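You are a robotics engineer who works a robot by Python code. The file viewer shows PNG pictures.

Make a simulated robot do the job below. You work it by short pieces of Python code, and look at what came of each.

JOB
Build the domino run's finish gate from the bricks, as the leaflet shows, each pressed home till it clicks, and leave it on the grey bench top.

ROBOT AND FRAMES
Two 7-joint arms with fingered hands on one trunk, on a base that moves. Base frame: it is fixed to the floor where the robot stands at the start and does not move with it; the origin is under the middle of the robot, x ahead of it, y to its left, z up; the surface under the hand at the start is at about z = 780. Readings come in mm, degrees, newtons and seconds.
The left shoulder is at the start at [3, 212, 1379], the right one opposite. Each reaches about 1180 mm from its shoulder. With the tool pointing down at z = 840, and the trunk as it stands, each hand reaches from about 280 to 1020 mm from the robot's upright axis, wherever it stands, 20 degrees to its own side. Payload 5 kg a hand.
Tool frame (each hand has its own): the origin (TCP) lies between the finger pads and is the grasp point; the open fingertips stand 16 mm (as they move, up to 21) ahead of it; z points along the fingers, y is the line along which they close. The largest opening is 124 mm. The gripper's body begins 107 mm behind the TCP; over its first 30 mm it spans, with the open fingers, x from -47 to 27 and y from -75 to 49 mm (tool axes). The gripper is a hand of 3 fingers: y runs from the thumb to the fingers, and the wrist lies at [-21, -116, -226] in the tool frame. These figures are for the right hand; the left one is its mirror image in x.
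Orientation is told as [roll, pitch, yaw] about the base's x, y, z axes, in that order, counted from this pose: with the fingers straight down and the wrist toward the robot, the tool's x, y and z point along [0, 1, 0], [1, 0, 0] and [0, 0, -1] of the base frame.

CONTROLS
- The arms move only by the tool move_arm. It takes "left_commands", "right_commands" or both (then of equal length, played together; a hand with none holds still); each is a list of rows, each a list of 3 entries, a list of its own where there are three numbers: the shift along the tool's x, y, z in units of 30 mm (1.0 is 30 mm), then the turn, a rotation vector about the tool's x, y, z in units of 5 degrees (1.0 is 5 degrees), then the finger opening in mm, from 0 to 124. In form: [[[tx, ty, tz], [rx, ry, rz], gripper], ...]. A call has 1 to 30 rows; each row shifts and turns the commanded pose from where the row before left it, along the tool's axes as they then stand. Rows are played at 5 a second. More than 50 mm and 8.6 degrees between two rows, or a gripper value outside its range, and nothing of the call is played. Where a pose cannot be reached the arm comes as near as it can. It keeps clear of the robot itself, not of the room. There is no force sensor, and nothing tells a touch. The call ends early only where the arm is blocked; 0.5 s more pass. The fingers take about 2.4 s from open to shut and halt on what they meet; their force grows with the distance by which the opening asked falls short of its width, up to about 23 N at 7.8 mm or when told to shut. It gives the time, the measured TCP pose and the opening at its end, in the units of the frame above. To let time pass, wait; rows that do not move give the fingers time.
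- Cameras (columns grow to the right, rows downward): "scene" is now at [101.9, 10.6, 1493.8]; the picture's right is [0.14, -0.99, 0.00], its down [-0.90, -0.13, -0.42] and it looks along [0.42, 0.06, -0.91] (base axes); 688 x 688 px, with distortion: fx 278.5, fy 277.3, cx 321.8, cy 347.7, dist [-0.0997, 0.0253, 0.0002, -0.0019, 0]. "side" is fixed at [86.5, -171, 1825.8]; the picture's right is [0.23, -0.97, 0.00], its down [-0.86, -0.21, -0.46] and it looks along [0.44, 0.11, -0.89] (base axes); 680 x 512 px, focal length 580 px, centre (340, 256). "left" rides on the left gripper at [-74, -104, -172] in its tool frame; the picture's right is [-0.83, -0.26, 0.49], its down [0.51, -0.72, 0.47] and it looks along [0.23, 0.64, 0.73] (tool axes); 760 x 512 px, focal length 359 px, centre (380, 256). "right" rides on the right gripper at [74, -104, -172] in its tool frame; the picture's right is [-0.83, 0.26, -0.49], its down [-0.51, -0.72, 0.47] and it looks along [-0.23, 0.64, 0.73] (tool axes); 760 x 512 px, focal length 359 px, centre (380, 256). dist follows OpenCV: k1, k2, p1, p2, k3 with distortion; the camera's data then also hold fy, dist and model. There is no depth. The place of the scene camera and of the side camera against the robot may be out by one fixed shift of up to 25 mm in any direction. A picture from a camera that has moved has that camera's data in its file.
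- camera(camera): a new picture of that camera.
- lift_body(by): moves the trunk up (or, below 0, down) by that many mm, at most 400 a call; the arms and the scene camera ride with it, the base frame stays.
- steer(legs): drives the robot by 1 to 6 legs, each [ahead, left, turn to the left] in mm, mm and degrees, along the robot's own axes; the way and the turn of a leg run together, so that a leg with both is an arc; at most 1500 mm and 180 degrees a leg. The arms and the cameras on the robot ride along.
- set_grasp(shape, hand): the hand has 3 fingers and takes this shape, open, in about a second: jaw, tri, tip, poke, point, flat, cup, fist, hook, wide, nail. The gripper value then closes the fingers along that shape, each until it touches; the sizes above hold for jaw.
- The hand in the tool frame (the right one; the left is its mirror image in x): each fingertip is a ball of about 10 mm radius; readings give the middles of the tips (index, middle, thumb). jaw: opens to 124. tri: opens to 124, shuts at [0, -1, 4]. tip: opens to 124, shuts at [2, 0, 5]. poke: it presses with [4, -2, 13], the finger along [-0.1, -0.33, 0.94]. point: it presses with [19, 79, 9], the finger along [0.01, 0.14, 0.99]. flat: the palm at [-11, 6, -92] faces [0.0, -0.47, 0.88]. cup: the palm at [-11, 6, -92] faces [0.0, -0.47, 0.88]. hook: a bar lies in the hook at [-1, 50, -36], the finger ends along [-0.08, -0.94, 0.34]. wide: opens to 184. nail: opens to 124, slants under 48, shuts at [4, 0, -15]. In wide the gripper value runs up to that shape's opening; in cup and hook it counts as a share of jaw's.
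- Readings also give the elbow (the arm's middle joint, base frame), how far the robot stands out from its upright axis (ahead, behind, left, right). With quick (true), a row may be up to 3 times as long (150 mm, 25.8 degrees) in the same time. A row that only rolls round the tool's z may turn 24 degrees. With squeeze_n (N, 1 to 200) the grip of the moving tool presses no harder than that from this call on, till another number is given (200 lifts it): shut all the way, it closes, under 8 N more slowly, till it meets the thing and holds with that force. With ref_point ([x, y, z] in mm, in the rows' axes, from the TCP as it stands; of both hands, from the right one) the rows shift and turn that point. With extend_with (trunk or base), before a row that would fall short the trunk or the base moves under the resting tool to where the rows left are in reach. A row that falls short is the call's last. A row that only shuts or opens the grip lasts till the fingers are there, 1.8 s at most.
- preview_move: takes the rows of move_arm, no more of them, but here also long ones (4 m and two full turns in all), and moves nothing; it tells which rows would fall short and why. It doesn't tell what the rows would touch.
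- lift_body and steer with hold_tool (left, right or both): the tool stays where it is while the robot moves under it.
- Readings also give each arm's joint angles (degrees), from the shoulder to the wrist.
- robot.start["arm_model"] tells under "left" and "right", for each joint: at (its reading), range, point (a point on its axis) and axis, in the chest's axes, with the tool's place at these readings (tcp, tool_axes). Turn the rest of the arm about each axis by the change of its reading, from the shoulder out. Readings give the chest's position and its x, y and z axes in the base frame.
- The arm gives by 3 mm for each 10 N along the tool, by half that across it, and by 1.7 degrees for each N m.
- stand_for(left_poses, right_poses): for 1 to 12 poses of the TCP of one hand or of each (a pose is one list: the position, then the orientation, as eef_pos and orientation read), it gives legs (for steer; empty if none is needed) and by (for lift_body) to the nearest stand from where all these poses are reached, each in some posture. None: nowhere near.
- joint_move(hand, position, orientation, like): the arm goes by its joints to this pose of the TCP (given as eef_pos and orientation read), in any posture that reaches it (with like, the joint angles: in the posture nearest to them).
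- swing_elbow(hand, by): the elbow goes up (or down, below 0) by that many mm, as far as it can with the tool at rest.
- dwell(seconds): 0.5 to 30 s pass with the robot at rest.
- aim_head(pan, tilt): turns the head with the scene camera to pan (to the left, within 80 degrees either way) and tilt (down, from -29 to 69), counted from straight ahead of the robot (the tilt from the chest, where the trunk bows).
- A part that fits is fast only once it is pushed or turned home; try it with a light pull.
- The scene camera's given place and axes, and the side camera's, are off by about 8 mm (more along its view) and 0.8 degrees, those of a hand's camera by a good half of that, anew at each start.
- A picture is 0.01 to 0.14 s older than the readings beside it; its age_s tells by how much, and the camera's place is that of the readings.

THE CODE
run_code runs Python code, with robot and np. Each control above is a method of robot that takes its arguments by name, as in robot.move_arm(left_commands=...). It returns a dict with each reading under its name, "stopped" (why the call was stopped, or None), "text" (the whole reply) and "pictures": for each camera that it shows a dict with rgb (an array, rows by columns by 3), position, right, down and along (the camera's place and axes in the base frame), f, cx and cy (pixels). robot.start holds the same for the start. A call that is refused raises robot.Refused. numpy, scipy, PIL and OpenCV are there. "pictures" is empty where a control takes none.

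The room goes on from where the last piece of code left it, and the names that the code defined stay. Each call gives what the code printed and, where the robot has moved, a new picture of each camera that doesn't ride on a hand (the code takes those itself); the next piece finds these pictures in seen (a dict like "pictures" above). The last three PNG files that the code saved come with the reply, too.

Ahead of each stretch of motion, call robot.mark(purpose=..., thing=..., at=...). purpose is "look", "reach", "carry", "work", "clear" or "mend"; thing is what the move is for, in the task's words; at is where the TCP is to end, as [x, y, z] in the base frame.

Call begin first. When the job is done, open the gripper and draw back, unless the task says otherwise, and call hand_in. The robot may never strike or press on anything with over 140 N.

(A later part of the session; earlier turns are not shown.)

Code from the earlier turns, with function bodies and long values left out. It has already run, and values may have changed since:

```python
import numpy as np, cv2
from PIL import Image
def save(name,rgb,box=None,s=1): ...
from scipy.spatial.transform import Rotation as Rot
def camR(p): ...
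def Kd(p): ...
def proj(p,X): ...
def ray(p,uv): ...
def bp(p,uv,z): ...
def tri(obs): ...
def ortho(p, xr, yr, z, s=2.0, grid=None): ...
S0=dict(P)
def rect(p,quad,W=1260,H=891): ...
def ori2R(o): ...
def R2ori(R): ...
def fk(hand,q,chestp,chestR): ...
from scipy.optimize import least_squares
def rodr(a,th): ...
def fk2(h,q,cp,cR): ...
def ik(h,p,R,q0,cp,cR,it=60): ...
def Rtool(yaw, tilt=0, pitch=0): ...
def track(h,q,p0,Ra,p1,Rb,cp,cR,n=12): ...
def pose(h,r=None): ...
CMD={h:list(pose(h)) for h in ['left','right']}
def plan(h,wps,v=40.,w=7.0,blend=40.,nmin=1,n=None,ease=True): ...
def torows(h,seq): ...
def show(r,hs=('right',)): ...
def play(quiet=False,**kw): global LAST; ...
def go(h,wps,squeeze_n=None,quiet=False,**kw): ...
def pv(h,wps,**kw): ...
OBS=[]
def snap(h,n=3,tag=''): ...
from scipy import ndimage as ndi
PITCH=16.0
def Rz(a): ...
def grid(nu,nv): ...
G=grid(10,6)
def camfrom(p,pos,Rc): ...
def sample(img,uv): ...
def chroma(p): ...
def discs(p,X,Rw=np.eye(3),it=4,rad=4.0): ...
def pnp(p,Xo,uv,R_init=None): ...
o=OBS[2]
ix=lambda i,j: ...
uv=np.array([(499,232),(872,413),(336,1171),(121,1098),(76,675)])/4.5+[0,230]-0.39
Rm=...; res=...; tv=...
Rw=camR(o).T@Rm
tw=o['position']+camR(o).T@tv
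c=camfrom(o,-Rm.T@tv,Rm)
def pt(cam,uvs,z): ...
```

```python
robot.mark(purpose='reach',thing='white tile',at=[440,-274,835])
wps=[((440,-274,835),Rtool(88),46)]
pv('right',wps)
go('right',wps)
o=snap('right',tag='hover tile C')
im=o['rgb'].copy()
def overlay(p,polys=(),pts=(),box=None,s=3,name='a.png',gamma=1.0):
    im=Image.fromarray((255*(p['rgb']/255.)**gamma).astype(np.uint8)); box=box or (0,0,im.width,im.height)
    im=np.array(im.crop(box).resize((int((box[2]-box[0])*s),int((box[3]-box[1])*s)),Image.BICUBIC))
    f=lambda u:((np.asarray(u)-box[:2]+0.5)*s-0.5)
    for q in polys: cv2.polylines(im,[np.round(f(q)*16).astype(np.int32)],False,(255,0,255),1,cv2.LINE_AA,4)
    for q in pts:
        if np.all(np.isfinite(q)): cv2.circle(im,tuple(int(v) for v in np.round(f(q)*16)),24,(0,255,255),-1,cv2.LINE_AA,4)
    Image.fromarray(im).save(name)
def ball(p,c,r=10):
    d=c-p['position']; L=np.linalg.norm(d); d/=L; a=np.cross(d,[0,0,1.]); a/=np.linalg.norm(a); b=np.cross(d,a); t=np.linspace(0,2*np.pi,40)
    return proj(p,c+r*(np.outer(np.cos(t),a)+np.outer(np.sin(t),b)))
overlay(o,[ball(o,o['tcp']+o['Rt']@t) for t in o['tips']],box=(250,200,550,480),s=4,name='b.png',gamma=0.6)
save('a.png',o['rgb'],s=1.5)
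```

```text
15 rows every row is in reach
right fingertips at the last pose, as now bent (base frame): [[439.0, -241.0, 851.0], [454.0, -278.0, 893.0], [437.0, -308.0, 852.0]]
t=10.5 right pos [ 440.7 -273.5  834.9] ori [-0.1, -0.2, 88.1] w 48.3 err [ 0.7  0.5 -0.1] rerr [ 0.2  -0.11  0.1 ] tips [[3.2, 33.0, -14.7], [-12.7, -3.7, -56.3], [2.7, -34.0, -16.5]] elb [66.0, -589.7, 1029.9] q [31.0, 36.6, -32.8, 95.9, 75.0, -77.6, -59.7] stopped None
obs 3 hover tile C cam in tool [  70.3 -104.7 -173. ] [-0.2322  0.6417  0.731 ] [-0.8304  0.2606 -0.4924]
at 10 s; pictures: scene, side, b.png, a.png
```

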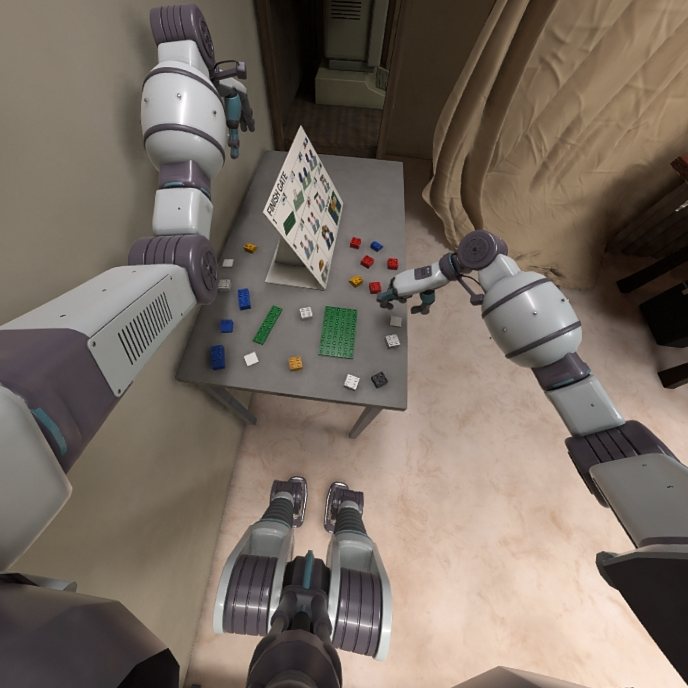

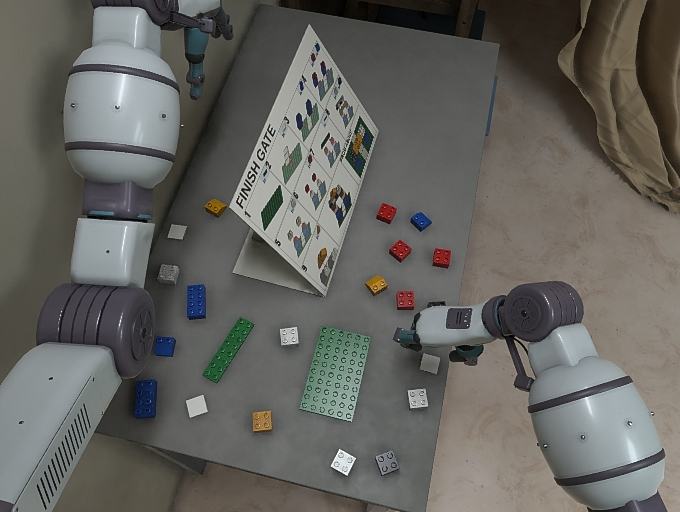

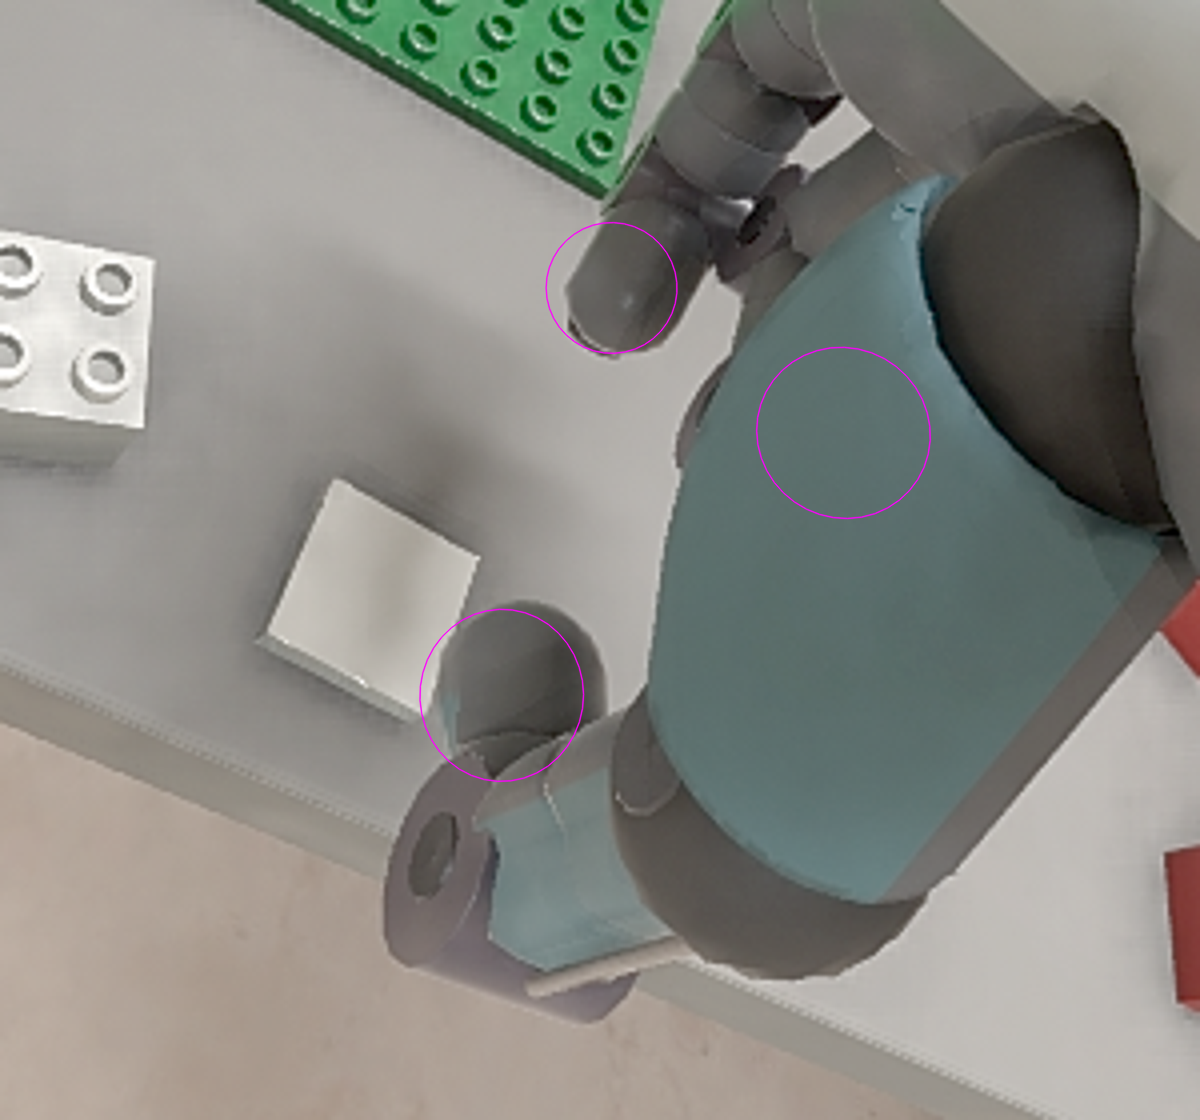

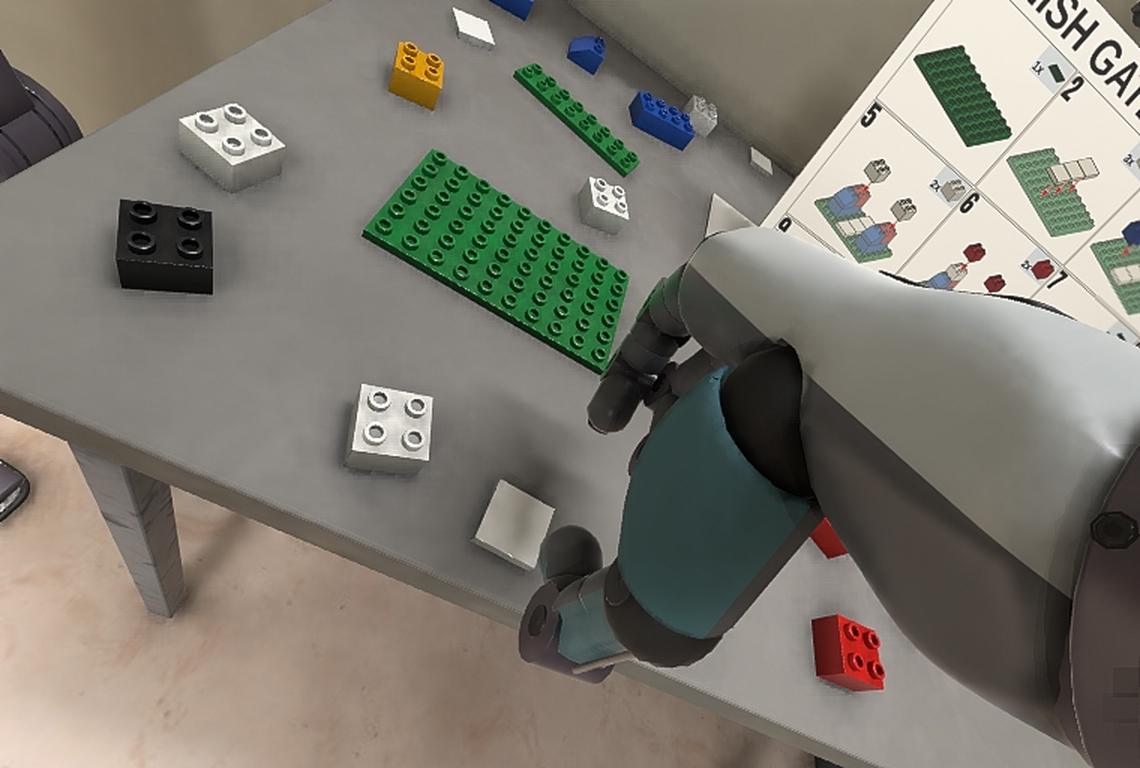

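```python
DIM=dict(pitch=16.0,gap=0.1,Hb=19.2,Hp=6.4,Ht=6.4,Hbase=6.4,hs=4.0,ro=4.7,ri=2.8,lip=7.0)
KIND={'base':(10,6,'Hbase'),'beam':(8,2,'Hp'),'tile':(2,2,'Ht'),'b22':(2,2,'Hb'),'b24':(4,2,'Hb'),'slope':(2,2,'Hb')}  # slope falls toward local +x
def body(kind,D):
    nu,nv,hk=KIND[kind]; a=nu*D['pitch']/2-D['gap']; b=nv*D['pitch']/2-D['gap']; H=D[hk]
    prof=[(-a,0),(a,0),(a,D['lip']),(0,H),(-a,H)] if kind=='slope' else [(-a,0),(a,0),(a,H),(-a,H)]
    n=len(prof); prof=np.array(prof)
    N=[];dd=[]
    for i in range(n):
        e=prof[(i+1)%n]-prof[i]; v=np.array([e[1],0,-e[0]])/np.linalg.norm(e); N.append(v); dd.append(v[0]*prof[i,0]+v[2]*prof[i,1])
    N+= [np.array([0,1.,0]),np.array([0,-1.,0])]; dd+=[b,b]
    E=[]
    for i in range(n):
        p,q=prof[i],prof[(i+1)%n]
        E.append(([p[0],-b,p[1]],[p[0],b,p[1]],(i-1)%n,i))
        E.append(([p[0],b,p[1]],[q[0],b,q[1]],i,n)); E.append(([p[0],-b,p[1]],[q[0],-b,q[1]],i,n+1))
    S=np.array([[(i-(nu-1)/2)*D['pitch'],(j-(nv-1)/2)*D['pitch'],H] for i in range(nu) for j in range(nv)])
    if kind=='tile': S=S[:0]
    if kind=='slope': S=S[S[:,0]<0]
    return np.array(N),np.array(dd),E,S
_cnt={}
_mc={}
def model(kind,D):
    key=(kind,tuple(D.values()))
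    if key in _mc: return _mc[key]
    N,dd,E,S=body(kind,D); X=[];T=[];F=[];ty=[]
    for k,(a,b,f1,f2) in enumerate(E):
        a=np.array(a);b=np.array(b); L=np.linalg.norm(b-a); n=_cnt.setdefault((kind,k),max(2,int(L/2.0)))
        s=(np.arange(n)+1)/(n+1); X.append(a+np.outer(s,b-a)); T.append(np.tile((b-a)/L,(n,1))); F.append(np.tile([f1,f2],(n,1))); ty.append(np.full(n,1 if (a[2]==0 and b[2]==0) else 0))
    th=np.arange(12)*np.pi/6; c=np.c_[np.cos(th),np.sin(th),0*th]; t=np.c_[-np.sin(th),np.cos(th),0*th]
    for s in S:
        for r_,y in [(D['ri'],2),(D['ro'],3)]:
            X.append(s+[0,0,D['hs']]+r_*c); T.append(t); F.append(np.tile([-1,-1],(12,1))); ty.append(np.full(12,y))
    if len(_mc)>400: _mc.clear()
    _mc[key]=(np.vstack(X),np.vstack(T),np.vstack(F),np.concatenate(ty),N,dd,S)
    return _mc[key]
def occluded(C,Xw,part,D,self_=False):
    _,_,_,_,N,dd,S=model(part['kind'],D)
    c=part['R'].T@(C-part['t']); x=(Xw-part['t'])@part['R']; d=c-x; d/=np.linalg.norm(d,axis=1,keepdims=True)
    occ=np.zeros(len(x),bool)
    if not self_:
        num=(dd-0.15)[None]-x@N.T; den=d@N.T
        with np.errstate(divide='ignore',invalid='ignore'): t=num/den
        tin=np.where(den<0,t,-np.inf).max(1); tout=np.where(den>0,t,np.inf).min(1)
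        occ|=(tout>np.maximum(tin,0)+0.05)
    if len(S):
        for zz in (0.1,0.5,1.0):
            t=(S[0,2]+zz*D['hs']-x[:,2])/np.where(np.abs(d[:,2])<1e-6,1e-6,d[:,2]); q=x[:,:2]+t[:,None]*d[:,:2]
            m=t>0.3
            if m.any(): occ[m]|=(np.linalg.norm(q[m,None]-S[None,:,:2],axis=2).min(1)<D['ro']+0.6)
    return occ
def visible(cam,part,others,D,mask=None):
    X,T,F,ty,N,dd,S=model(part['kind'],D); C=cam['position']
    c=part['R'].T@(C-part['t']); front=np.r_[(N@c-dd)/np.linalg.norm(c)>0.03,True]
    vis=front[F[:,0]]|front[F[:,1]]
    Xw=X@part['R'].T+part['t']
    vis&=((Xw-C)@cam['along']>40)
    if not vis.any(): return vis,Xw,None
    uv=proj(cam,Xw); Hh,Ww=cam['rgb'].shape[:2]
    vis&=(uv[:,0]>4)&(uv[:,0]<Ww-5)&(uv[:,1]>4)&(uv[:,1]<Hh-5)
    if mask is not None and vis.any():
        i=np.where(vis)[0]; vis[i]&=~mask[uv[i,1].round().astype(int),uv[i,0].round().astype(int)]
    if vis.any():
        i=np.where(vis)[0]; vis[i]&=~occluded(C,Xw[i],part,D,True)
    for q in others:
        if q is part or not vis.any() or np.linalg.norm(q['t']-part['t'])>220: continue
        i=np.where(vis)[0]; vis[i]&=~occluded(C,Xw[i],q,D)
    return vis,Xw,uv
def measure(cam,part,others,D,mask=None,rng=3.0,types=(0,1,2,3),thr=5.):
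    vis,Xw,uv=visible(cam,part,others,D,mask); X,T,F,ty,*_=model(part['kind'],D)
    i=np.where(vis&np.isin(ty,types))[0]
    if len(i)==0: return None
    t=proj(cam,Xw[i]+0.1*T[i]@part['R'].T)-uv[i]; t/=np.linalg.norm(t,axis=1,keepdims=True); n=np.c_[-t[:,1],t[:,0]]
    s=np.arange(-rng-1,rng+1.01,0.25); img=cam['rgb'].astype(np.float32)
    pr=0
    for k in (-1,0,1): pr=pr+sample(img,uv[i,None]+s[None,:,None]*n[:,None]+(k*np.where(ty[i]<2,1.0,0.4))[:,None,None]*t[:,None])/3
    pr=ndi.gaussian_filter1d(pr,1.6,axis=1,mode='nearest')
    g=np.linalg.norm(np.gradient(pr,0.25,axis=1),axis=2)
    pk=(g[:,1:-1]>=g[:,:-2])&(g[:,1:-1]>=g[:,2:])&(np.abs(s[1:-1])<=rng)
    sc=np.where(pk,g[:,1:-1]*np.exp(-0.5*(s[1:-1]/(0.6*rng))**2),0); j=sc.argmax(1)+1; a=np.arange(len(i))
    g0,g1,g2=g[a,j-1],g[a,j],g[a,j+1]; off=s[j]+0.25*np.clip(0.5*(g0-g2)/np.minimum(g0-2*g1+g2,-1e-6),-1,1)
    ok=(sc.max(1)>0)&(g1>thr)
    w=np.clip(g1/25,0.2,1)*np.array([1,0.6,0.7,0.45])[ty[i]]
    if ok.sum()==0: return None
    return dict(i=i[ok],n=n[ok],uv=(uv[i]+off[:,None]*n)[ok],w=w[ok],ty=ty[i][ok])
def resid(cam,part,M,D):
    X=model(part['kind'],D)[0][M['i']]
    return ((proj(cam,X@part['R'].T+part['t'])-M['uv'])*M['n']).sum(1)
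def draw(cam,parts,box=None,s=3,name='a.png',gamma=0.8,mask=None,types=(0,1,2),extra=()):
    im=Image.fromarray((255*(cam['rgb']/255.)**gamma).astype(np.uint8)); box=tuple(int(b) for b in (box if box is not None else (0,0,im.width,im.height)))
    im=np.array(im.crop(box).resize((int((box[2]-box[0])*s),int((box[3]-box[1])*s)),Image.BICUBIC))
    f=lambda u:((np.asarray(u)-box[:2]+0.5)*s-0.5)
    for part in parts:
        vis,Xw,uv=visible(cam,part,parts,DIM,mask)
        if uv is None: continue
        for q in f(uv[vis&np.isin(model(part['kind'],DIM)[3],types)]): cv2.circle(im,tuple(int(v) for v in np.round(q*16)),14,(255,0,255),-1,cv2.LINE_AA,4)
    for q in extra: cv2.polylines(im,[np.round(f(q)*16).astype(np.int32)],False,(0,255,255),1,cv2.LINE_AA,4)
    if name: Image.fromarray(im).save(name)
    return im
MOUNT={'right':dict(t=np.array([74,-104,-172.]),R=None),'left':dict(t=np.array([-74,-104,-172.]),R=None)}
Rm_=Rot.from_matrix([camR(p)@p['Rt'] for p in OBS if p['hand']=='right']).mean().as_matrix(); MOUNT['right']['R']=Rm_
MOUNT['left']['R']=np.diag([-1,1,1.])@Rm_@np.diag([-1,1,1.])
HE={'right':np.zeros(6),'left':np.zeros(6)}   # mount correction: shift (tool), turn (deg, tool)
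def toolpose(p):
    m=MOUNT[p['hand']]; R=Rot.from_matrix([p['Rt'],camR(p).T@m['R']]).mean().as_matrix()
    return 0.5*(p['tcp']+p['position']-R@m['t']),R
def mkcam(p,he=None,d=None):
    he=HE[p['hand']] if he is None else he; d=p.get('d',np.zeros(6)) if d is None else d
    if 'tp' not in p: p['tp']=toolpose(p)
    t,R=p['tp']; m=MOUNT[p['hand']]
    t=t+d[:3]; R=Rot.from_rotvec(np.radians(d[3:6])).as_matrix()@R
    Rc=m['R']@Rot.from_rotvec(np.radians(he[3:6])).as_matrix().T@R.T
    return dict(rgb=p['rgb'],position=t+R@(m['t']+he[:3]),right=Rc[0],down=Rc[1],along=Rc[2],f=p['f'],cx=379.5,cy=255.5,T=(t,R))
_proj0=proj
def proj(p,X):
    if 'dist' in p: return _proj0(p,X)
    Xc=(np.asarray(X,float)-p['position'])@np.array([p['right'],p['down'],p['along']]).T
    return Xc[...,:2]/Xc[...,2:]*p['f']+[p['cx'],p['cy']]
def handmask(p):
    m=np.zeros((512,760),np.uint8)
    poly=np.array([(760,225),(690,195),(585,176),(510,146),(475,150),(452,172),(428,190),(405,235),(388,268),(392,290),(412,298),(412,370),(352,385),(342,420),(352,445),(400,462),(470,452),(540,365),(590,425),(690,480),(725,512),(760,512)],float)
    if p['hand']=='left': poly[:,0]=759-poly[:,0]
    cv2.fillPoly(m,[poly.astype(np.int32)],1)
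    c=mkcam(p); t,R=c['T']
    for tip in p['tips']:
        cv2.fillPoly(m,[ball(c,t+R@tip,12.5).round().astype(np.int32)],1)
    return m>0
Z0=773.
def mk(kind,x,y,yaw,z=None): return dict(kind=kind,t=np.array([x,y,Z0 if z is None else z],float),R=Rz(yaw))
def yawof(p): return float(np.degrees(np.arctan2(p['R'][1,0],p['R'][0,0])))
def sidept(px,z=799): # ortho picture of the side camera -> base frame, shifted to the hand camera's frame
    X=np.array([800-px[1]/1.6,400-px[0]/1.6,790.]); return bp(S0['side'],proj(S0['side'],X),z)[:2]+[17,-19]
PART={'base':mk('base',387.3,-113.9,0.2),'tileC':mk('tile',442.5,-276.5,-1.5),'tileA':mk('tile',*sidept((431,875),786),33),'tileB':mk('tile',*sidept((173,353),786),2),
 'w1':mk('b22',*sidept((1035,705)),14),'w2':mk('b22',*sidept((869,922)),-11),'w3':mk('b22',*sidept((623,609)),19),'w4':mk('b22',*sidept((194,497)),3),
 'k1':mk('b22',*sidept((1045,421)),12),'k2':mk('b22',*sidept((986,896)),33),'or':mk('b22',*sidept((620,868)),15),
 'r1':mk('b22',*sidept((943,409)),9),'r2':mk('b22',*sidept((897,243)),-27),'r3':mk('b22',*sidept((1032,237)),2),'r4':mk('b22',*sidept((826,115)),-8),
 'B1':mk('b24',*sidept((313,567)),19),'B2':mk('b24',*sidept((276,888)),17),'beam':mk('beam',*sidept((465,694),786),-14),
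 's1':mk('slope',*sidept((272,726)),187),'s2':mk('slope',*sidept((942,120)),-38),'y1':mk('slope',*sidept((259,230)),-18),'y2':mk('slope',*sidept((846,382)),42)}
for p in OBS: p['mask']=handmask(p)
draw(mkcam(OBS[2]),list(PART.values()),(0,120,420,512),3,'a.png',mask=OBS[2]['mask'])
draw(mkcam(OBS[3]),list(PART.values()),(60,0,600,470),2.5,'b.png',mask=OBS[3]['mask'])
```

```text
at 10 s; pictures: a.png, b.png
```

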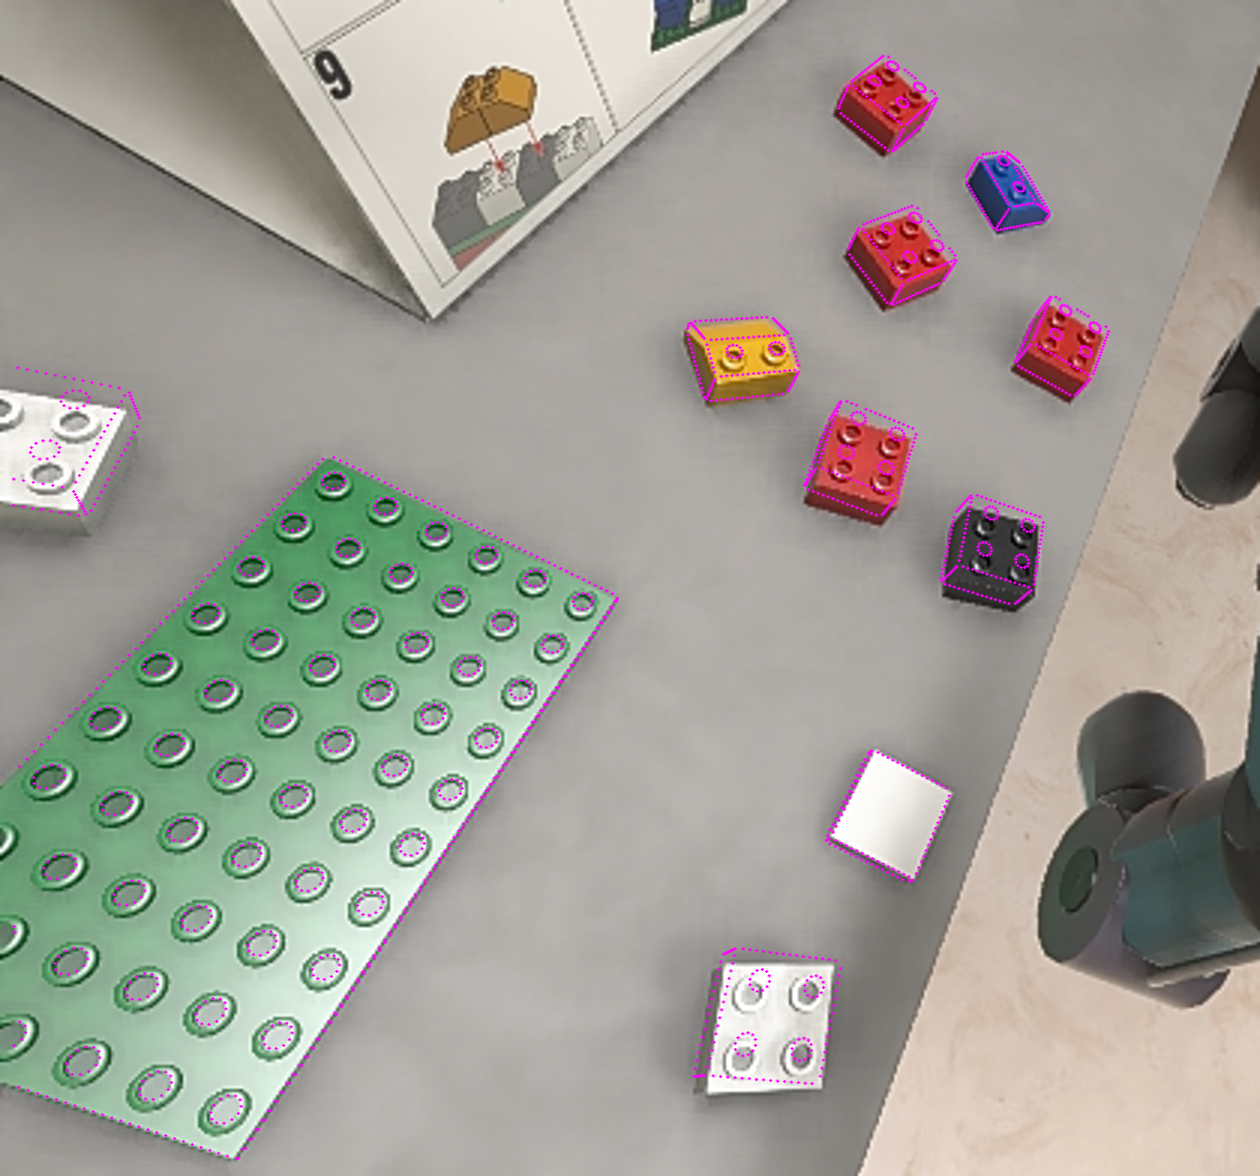

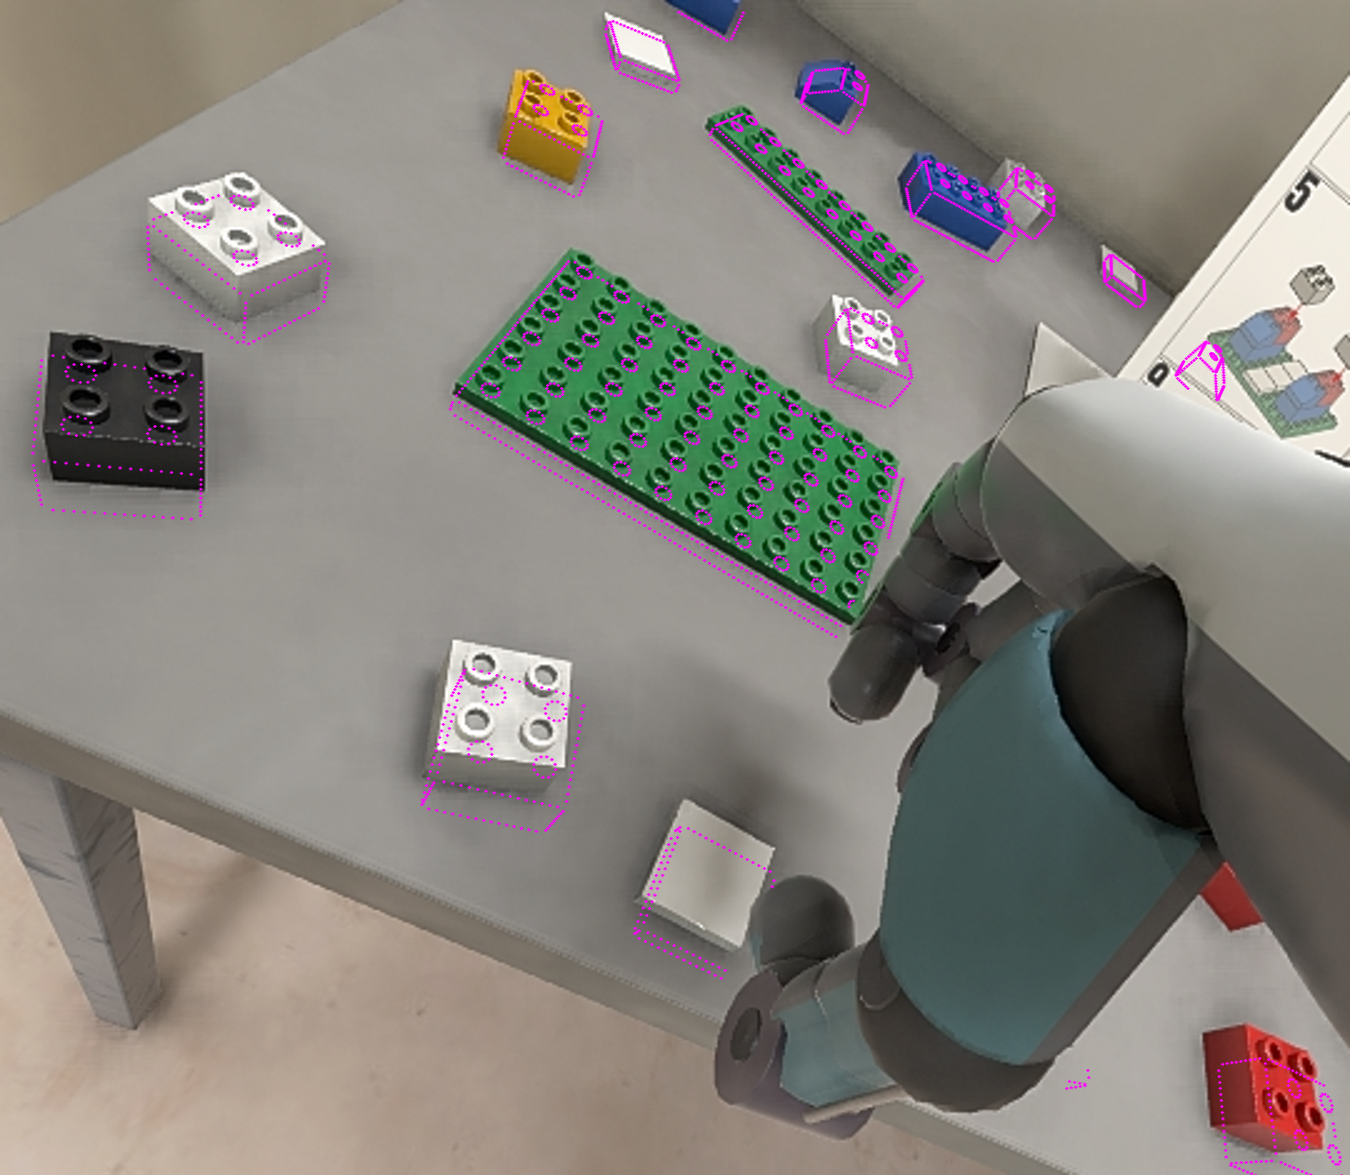

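```python
def coarse(cam,part,others,mask,rng=14,types=(0,1,2)):
    vis,Xw,uv=visible(cam,part,others,DIM,mask); X,T,F,ty,*_=model(part['kind'],DIM)
    i=np.where(vis&np.isin(ty,types))[0]
    if len(i)<15: return None
    t=proj(cam,Xw[i]+0.1*T[i]@part['R'].T)-uv[i]; t/=np.linalg.norm(t,axis=1,keepdims=True); n=np.c_[-t[:,1],t[:,0]]
    img=cv2.GaussianBlur(cam['rgb'].astype(np.float32),(0,0),0.9); gx=cv2.Sobel(img,-1,1,0)/8; gy=cv2.Sobel(img,-1,0,1)/8
    Jxx=cv2.GaussianBlur((gx*gx).sum(2),(0,0),0.7);Jxy=cv2.GaussianBlur((gx*gy).sum(2),(0,0),0.7);Jyy=cv2.GaussianBlur((gy*gy).sum(2),(0,0),0.7)
    s=np.arange(-rng,rng+1); A,B=np.meshgrid(s,s); sh=np.c_[A.ravel(),B.ravel()]
    q=np.round(uv[i][None]+sh[:,None]).astype(int); u=np.clip(q[...,0],0,img.shape[1]-1); v=np.clip(q[...,1],0,img.shape[0]-1)
    gn=np.sqrt(np.maximum(Jxx[v,u]*n[:,0]**2+2*Jxy[v,u]*n[:,0]*n[:,1]+Jyy[v,u]*n[:,1]**2,0)); gt=np.sqrt(np.maximum(Jxx[v,u]*t[:,0]**2+2*Jxy[v,u]*t[:,0]*t[:,1]+Jyy[v,u]*t[:,1]**2,0))
    sc=(np.tanh(np.maximum(gn-0.7*gt,0)/18)*np.where(ty[i]<2,1,0.5)).mean(1)
    return sh[sc.argmax()]
def shifted(cam,s):
    c=dict(cam); c['cx']=cam['cx']+s[0]; c['cy']=cam['cy']+s[1]; return c
def bundle(use,dims=(),he=('right',),rng=3.0,crs=0,fixparts=False,fitz=True,verbose=True,sig_t=0.6,sig_r=0.06):
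    """use: {obs id: [part names]}; all parts lie flat on the bench"""
    global Z0
    Ms=[]
    for k,names in use.items():
        p=OBS[k]; cam=mkcam(p); oth=[PART[n] for n in names]
        for n in names:
            c=cam
            if crs:
                s=coarse(cam,PART[n],oth,p['mask'],crs if np.isscalar(crs) else crs.get(n,crs['*']))
                if s is None: continue
                c=shifted(cam,s)
            M=measure(c,PART[n],oth,DIM,p['mask'],rng)
            if M is not None and len(M['i'])>10: Ms.append((k,n,M))
    ks=list(use); ns=[] if fixparts else sorted({m[1] for m in Ms})
    x0=np.concatenate([HE[h] for h in he]+[OBS[k].get('d',np.zeros(6)) for k in ks]+[[PART[n]['t'][0],PART[n]['t'][1],yawof(PART[n])] for n in ns]+[[Z0],[DIM[d] for d in dims]])
    def unpack(x):
        a=0;H=dict(HE)
        for h in he: H[h]=x[a:a+6];a+=6
        d={}
        for k in ks: d[k]=x[a:a+6];a+=6
        z=x[a+3*len(ns)] if fitz else Z0; Pp={}
        for n in ns: Pp[n]=mk(PART[n]['kind'],*x[a:a+3],z=z);a+=3
        a+=1; D=dict(DIM)
        for q in dims: D[q]=x[a];a+=1
        return H,d,Pp,z,D
    def f(x,parts=False):
        H,d,Pp,z,D=unpack(x); cams={k:mkcam(OBS[k],H[OBS[k]['hand']],d[k]) for k in ks}; out=[];raw=[]
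        for k,n,M in Ms:
            e=resid(cams[k],Pp.get(n,PART[n]),M,D); raw.append(e)
            out.append(np.sign(e)*np.sqrt(np.log1p((e/0.5)**2))*M['w']*0.6*(0.6 if n=='base' else 1))
        if parts: return raw
        for h in he: out.append(H[h]/np.array([4,4,4,.4,.4,.4]))
        for k in ks: out.append(d[k]/np.array([sig_t]*3+[sig_r]*3))
        out.append([(z-780)/10 if fitz else x[-1-len(dims)]-Z0])
        return np.concatenate(out)
    s=least_squares(f,x0,x_scale='jac',max_nfev=25)
    H,d,Pp,z,D=unpack(s.x); HE.update(H); DIM.update(D); Z0=z
    for k in ks: OBS[k]['d']=d[k]
    for n in PART:
        if n in Pp: PART[n].update(Pp[n])
        elif not PART[n].get('set'): PART[n]['t'][2]=Z0
    if verbose:
        sd=np.sqrt(np.diag(np.linalg.pinv(s.jac.T@s.jac)))
        for j,h in enumerate(he): print('HE',h,HE[h].round(2),'sd',sd[6*j:6*j+6].round(2))
        print('Z0',round(Z0,2),round(sd[-1-len(dims)],2),{q:round(DIM[q],2) for q in dims}); print({k:d[k].round(2).tolist() for k in ks})
        print([(k,n,len(e),round(float(np.median(np.abs(e))),2)) for (k,n,M),e in zip(Ms,f(s.x,True))])
# first: the plate in picture 3 from a few hand-picked studs
uv=np.array([(581,264),(487,382),(849,589),(886,461)])/2.5+[60,0]-0.3
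Xp=G[[ix(0,5),ix(0,0),ix(9,0),ix(9,5)]]+[0,0,DIM['Hbase']+DIM['hs']]
D2=discs(c,G); m2=D2[:,2]>0.01
def f(x):
    b=mk('base',*x[6:9],z=x[9]); W=lambda X:X@b['R'].T+b['t']
    return np.r_[(proj(mkcam(OBS[3],x[:6]),W(Xp))-uv).ravel(),0.3*(proj(mkcam(OBS[2],x[:6]),W(G[m2]+[0,0,10.4]))-D2[m2,:2]).ravel(),x[:6]/[4,4,4,.4,.4,.4]]
s=least_squares(f,np.r_[np.zeros(6),387,-114,0,773]); print(s.x.round(2),s.fun[:8].round(1))
dl=s.x[6:8]-PART['base']['t'][:2]; HE['right']=s.x[:6]; Z0=s.x[9]
for n in PART: PART[n]['t']+=np.r_[dl,Z0-PART[n]['t'][2]]
PART['base']['R']=Rz(s.x[8])
USE={2:['base','tileC','w1','w3','k1','r1','r2','r3','r4','s2','y2'],3:['base','tileC','w1','w2','w3','k2','or','tileA','beam','B1','s1'],1:['r1','r2','r3','r4','s2','k1']}
import time; t0=time.time()
bundle(USE,crs={'base':3,'*':9},rng=2.5,verbose=False); bundle(USE,crs=3,rng=2.5,verbose=False); bundle(USE,rng=2.0,dims=('Hb','Hbase','Ht','hs','ri','ro','gap','lip'));print(time.time()-t0)
draw(mkcam(OBS[2]),list(PART.values()),(0,120,420,512),3,'a.png',mask=OBS[2]['mask'])
draw(mkcam(OBS[3]),list(PART.values()),(60,0,500,400),3,'b.png',mask=OBS[3]['mask'])
```

```text
[-1.2000e-01 -3.6400e+00 -0.0000e+00  7.0000e-02  3.0000e-01  5.0000e-02
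  3.8319e+02 -1.1190e+02  2.8000e-01  7.7108e+02] [-0.2  0.   0.4 -1.2  0.2  1.5 -0.3 -0.2]
HE right [ 2.63 -5.17 -0.99 -0.04  0.12  0.33] sd [0.75 0.69 3.71 0.06 0.08 0.2 ]
Z0 774.0 3.75 {'Hb': np.float64(18.63), 'Hbase': np.float64(5.48), 'Ht': np.float64(6.24), 'hs': np.float64(4.3), 'ri': np.float64(2.86), 'ro': np.float64(4.51), 'gap': np.float64(0.3), 'lip': np.float64(6.64)}
{2: [-0.05, -0.1, -0.09, 0.0, -0.03, 0.01], 3: [0.03, -0.09, 0.1, -0.01, 0.01, -0.01], 1: [0.03, 0.19, 0.01, -0.01, 0.02, -0.01]}
[(2, 'base', 1601, 0.41), (2, 'tileC', 99, 0.24), (2, 'w1', 188, 0.19), (2, 'w3', 118, 0.13), (2, 'k1', 207, 0.17), (2, 'r1', 213, 0.13), (2, 'r2', 207, 0.14), (2, 'r3', 205, 0.19), (2, 'r4', 205, 0.2), (2, 's2', 171, 0.13), (2, 'y2', 178, 0.09), (3, 'base', 1712, 0.21), (3, 'tileC', 91, 0.13), (3, 'w1', 212, 0.17), (3, 'w2', 194, 0.16), (3, 'w3', 196, 0.21), (3, 'k2', 180, 0.16), (3, 'or', 178, 0.18), (3, 'tileA', 98, 0.12), (3, 'beam', 581, 0.33), (3, 'B1', 327, 0.21), (3, 's1', 156, 0.17), (1, 'r1', 190, 0.21), (1, 'r2', 213, 0.15), (1, 'r3', 213, 0.21), (1, 'r4', 211, 0.12), (1, 's2', 176, 0.09), (1, 'k1', 213, 0.49)]
18.920188665390015
at 10 s; pictures: a.png, b.png
```

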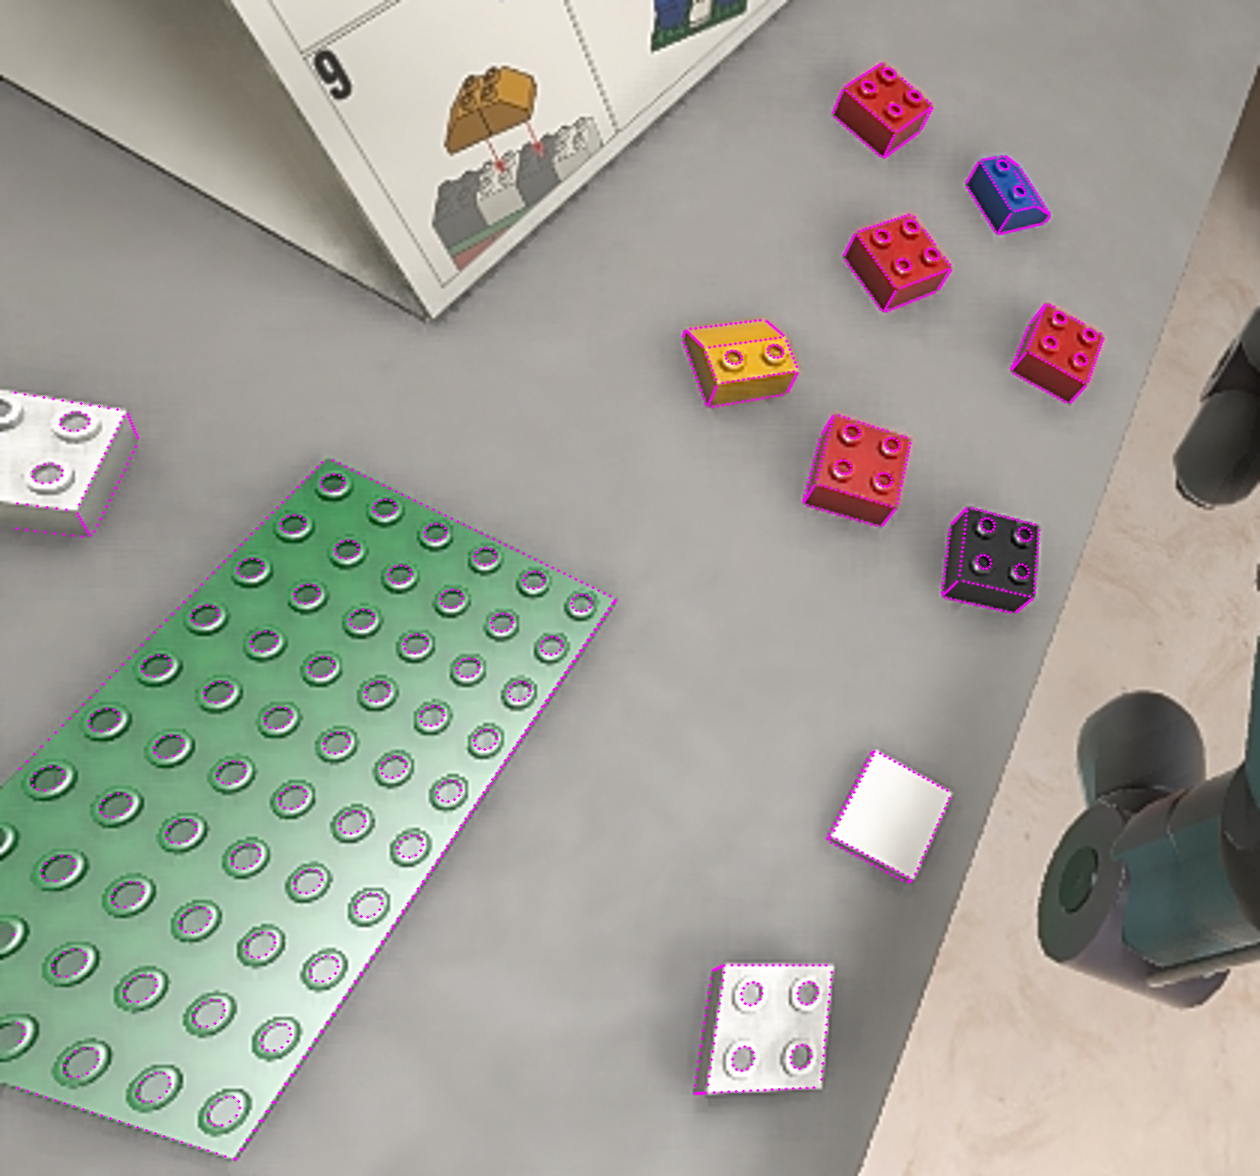

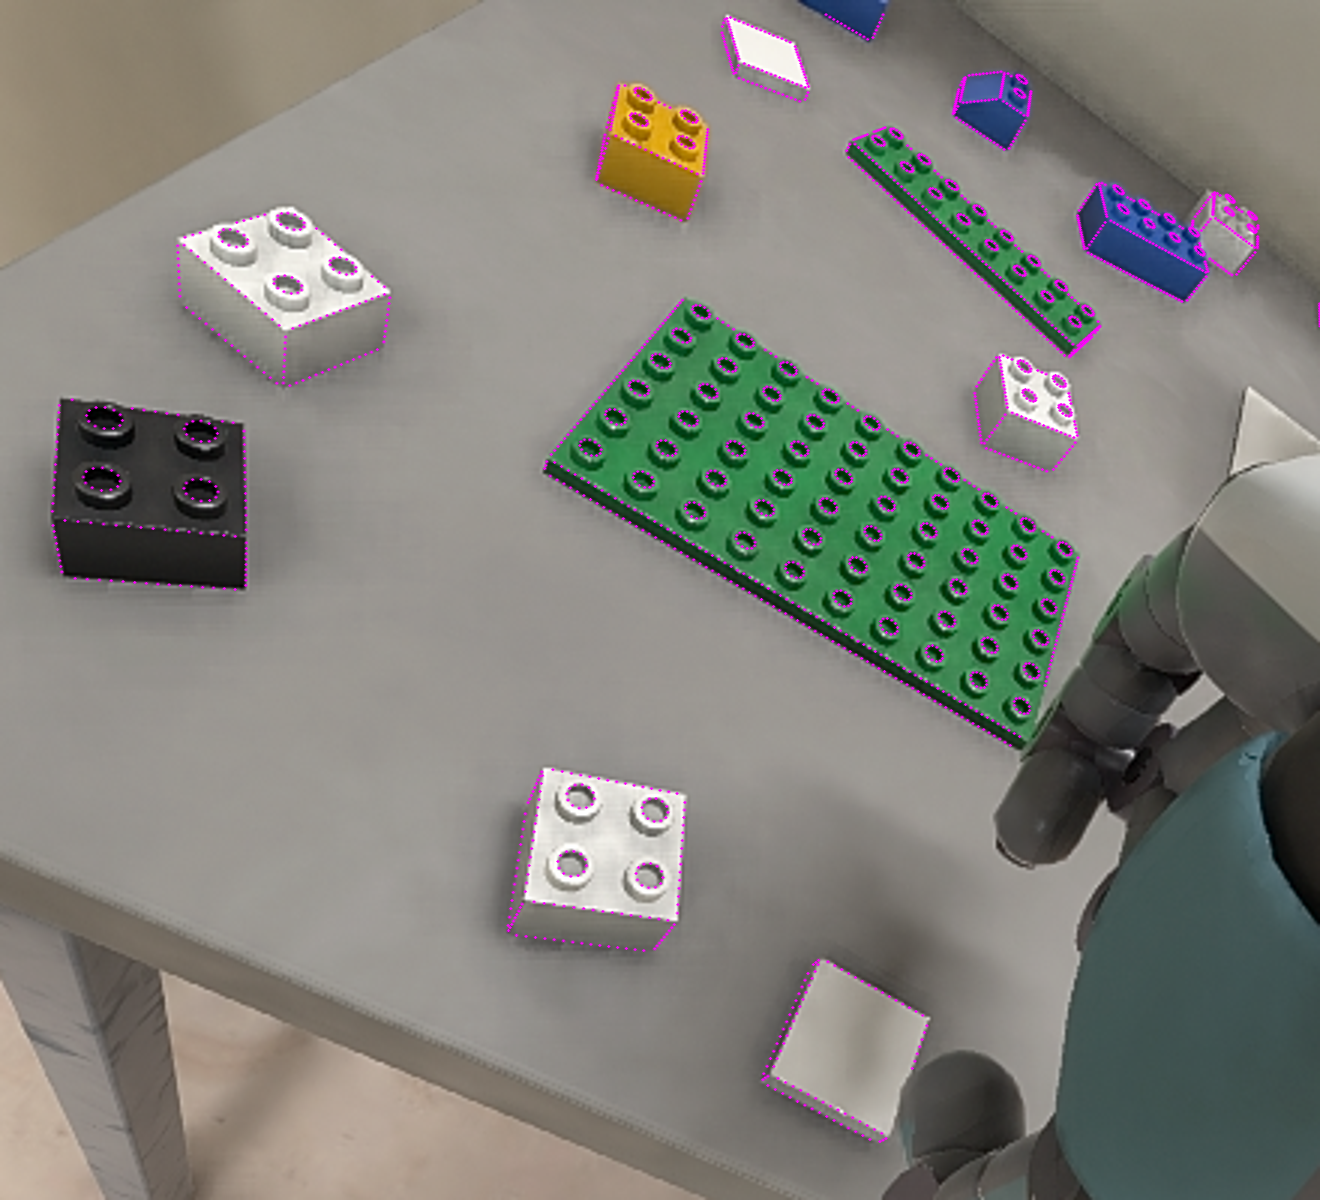

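```python
for k in range(2): bundle(USE,rng=1.8,dims=('Hb','Hbase','Ht','Hp','hs','ri','ro','gap','lip','pitch'),verbose=k==1)
for n,p in PART.items(): print(n,p['t'].round(1),round(yawof(p),1))
ims=[]
for dz in (-5,0,5):
    he=HE['right'].copy(); he[2]=dz; c=mkcam(OBS[3],he); t,R=c['T']
    ims.append(draw(c,[],(340,235,440,410),5,None,gamma=0.55,extra=[ball(c,t+R@q) for q in OBS[3]['tips'][[0,2]]]))
Image.fromarray(np.hstack(ims)).save('a.png')
```

```text
HE right [ 2.73 -5.2  -1.   -0.03  0.11  0.34] sd [0.79 0.69 3.72 0.06 0.08 0.2 ]
Z0 773.94 3.84 {'Hb': np.float64(18.59), 'Hbase': np.float64(5.37), 'Ht': np.float64(6.24), 'Hp': np.float64(5.79), 'hs': np.float64(4.33), 'ri': np.float64(2.89), 'ro': np.float64(4.48), 'gap': np.float64(0.32), 'lip': np.float64(6.66), 'pitch': np.float64(16.02)}
{2: [-0.08, -0.08, -0.08, 0.0, -0.04, 0.02], 3: [0.03, -0.09, 0.1, -0.02, 0.0, -0.02], 1: [0.05, 0.17, 0.0, -0.01, 0.01, -0.0]}
[(2, 'base', 1593, 0.29), (2, 'tileC', 99, 0.24), (2, 'w1', 188, 0.19), (2, 'w3', 117, 0.12), (2, 'k1', 206, 0.17), (2, 'r1', 210, 0.12), (2, 'r2', 207, 0.15), (2, 'r3', 205, 0.18), (2, 'r4', 204, 0.2), (2, 's2', 166, 0.12), (2, 'y2', 178, 0.09), (3, 'base', 1707, 0.21), (3, 'tileC', 89, 0.1), (3, 'w1', 212, 0.16), (3, 'w2', 193, 0.16), (3, 'w3', 195, 0.22), (3, 'k2', 179, 0.17), (3, 'or', 202, 0.2), (3, 'tileA', 98, 0.12), (3, 'beam', 584, 0.22), (3, 'B1', 327, 0.19), (3, 's1', 154, 0.17), (1, 'r1', 190, 0.19), (1, 'r2', 212, 0.13), (1, 'r3', 213, 0.19), (1, 'r4', 211, 0.12), (1, 's2', 176, 0.08), (1, 'k1', 213, 0.51)]
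base [ 382.5 -110.7  773.9] -0.2
tileC [ 437.  -274.1  773.9] -3.4
tileA [266.1 113.  773.9] 32.9
tileB [594.2 276.7 773.9] 2.0
w1 [ 365.9 -262.3  773.9] 19.8
w2 [ 232.4 -159.4  773.9] -14.7
w3 [424.3 -11.7 773.9] 20.6
w4 [498.8 257.8 773.9] 3.0
k1 [ 540.  -270.4  773.9] 16.0
k2 [ 249.1 -231.2  773.9] 33.5
or [265.9  -8.1 773.9] 19.2
r1 [ 546.8 -207.3  773.9] 13.2
r2 [ 650.4 -178.3  773.9] -30.0
r3 [ 653.4 -261.2  773.9] 2.5
r4 [ 729.6 -134.6  773.9] -12.7
B1 [452.6 180.6 773.9] 19.5
B2 [256.5 207.  773.9] 17.0
beam [379.1  92.3 773.9] -14.8
s1 [354.9 207.  773.9] -171.3
s2 [ 729.9 -207.6  773.9] -35.8
y1 [664.2 217.6 773.9] -18.0
y2 [ 567.3 -146.3  773.9] 46.2
at 10 s; pictures: a.png
```

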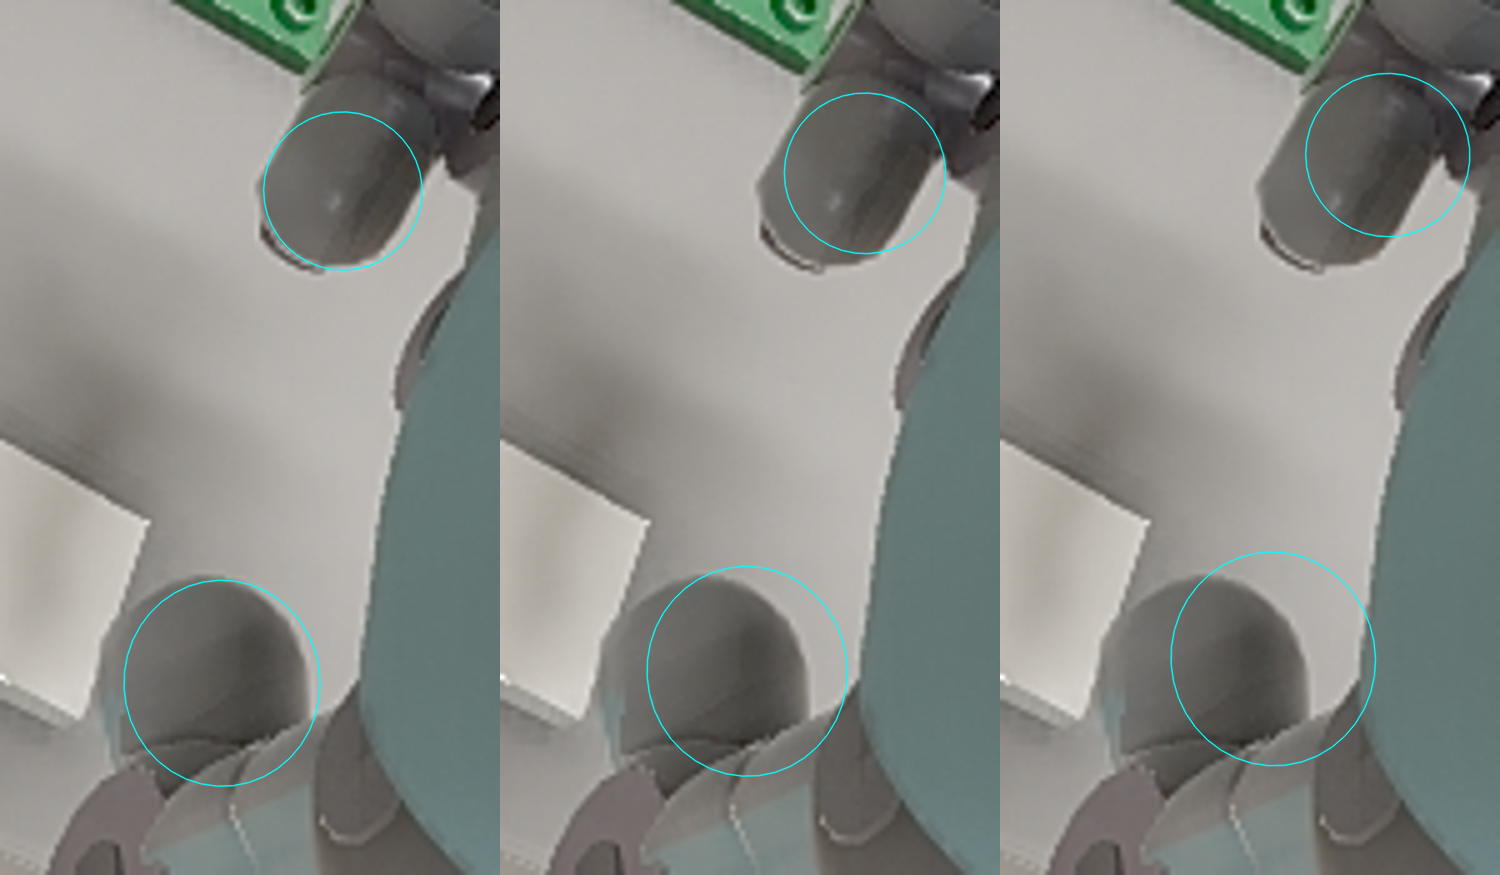

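```python
dz=-6.5-HE['right'][2]; HE['right'][2]=-6.5; Z0-=dz
for n in PART: PART[n]['t'][2]=Z0
DIM['pitch']=16.0
print(Z0)
def grasp_tcp(part,R,off,z):
    """TCP so that the tool-frame point off lies over the part's middle at height z"""
    return np.r_[part['t'][:2],z]-R@np.array(off,float)
Rg=Rtool(90+yawof(PART['tileC']))
pg=grasp_tcp(PART['tileC'],Rg,(3,-0.5,-15.6),Z0+10-0.5); print(pg)
bias=OBS[3]['tp'][0]-CMD['right'][0]; print(bias, OBS[2]['tp'][0]-OBS[2]['cmd'][0])
pg=pg-0.7*bias
robot.mark(purpose='reach',thing='white tile',at=pg.tolist())
go('right',[(pg+[0,0,18],Rg,43),(pg,Rg,43)],v=14,blend=10)
o=snap('right',tag='at tile C'); o['mask']=handmask(o); c=mkcam(o); print(c['T'][0]-CMD['right'][0])
draw(c,[PART['tileC']],(300,220,480,420),5,'a.png',gamma=0.6)
```

```text
779.439310887694
[ 440.02777927 -273.81298334  773.33931089]
[2.56370082 0.08446016 0.4166473 ] [ 2.09807478  0.20043309 -0.69527182]
t=11.9 right pos [ 439.9 -273.3  775.2] ori [0.2, -0.2, 86.8] w 43.4 err [1.7 0.6 2.2] rerr [0.21 0.19 0.19] tips [[3.9, 31.0, -14.7], [-12.7, -3.7, -56.3], [2.7, -32.2, -15.3]] elb [54.7, -577.9, 1015.5] q [28.8, 34.7, -33.9, 90.6, 73.4, -73.3, -63.7] stopped None
obs 4 at tile C cam in tool [  72.8 -102.8 -170.9] [-0.23    0.6436  0.73  ] [-0.8299  0.262  -0.4926]
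[2.24713759 1.26298884 1.66182848]
at 12 s; pictures: scene, side, a.png
```

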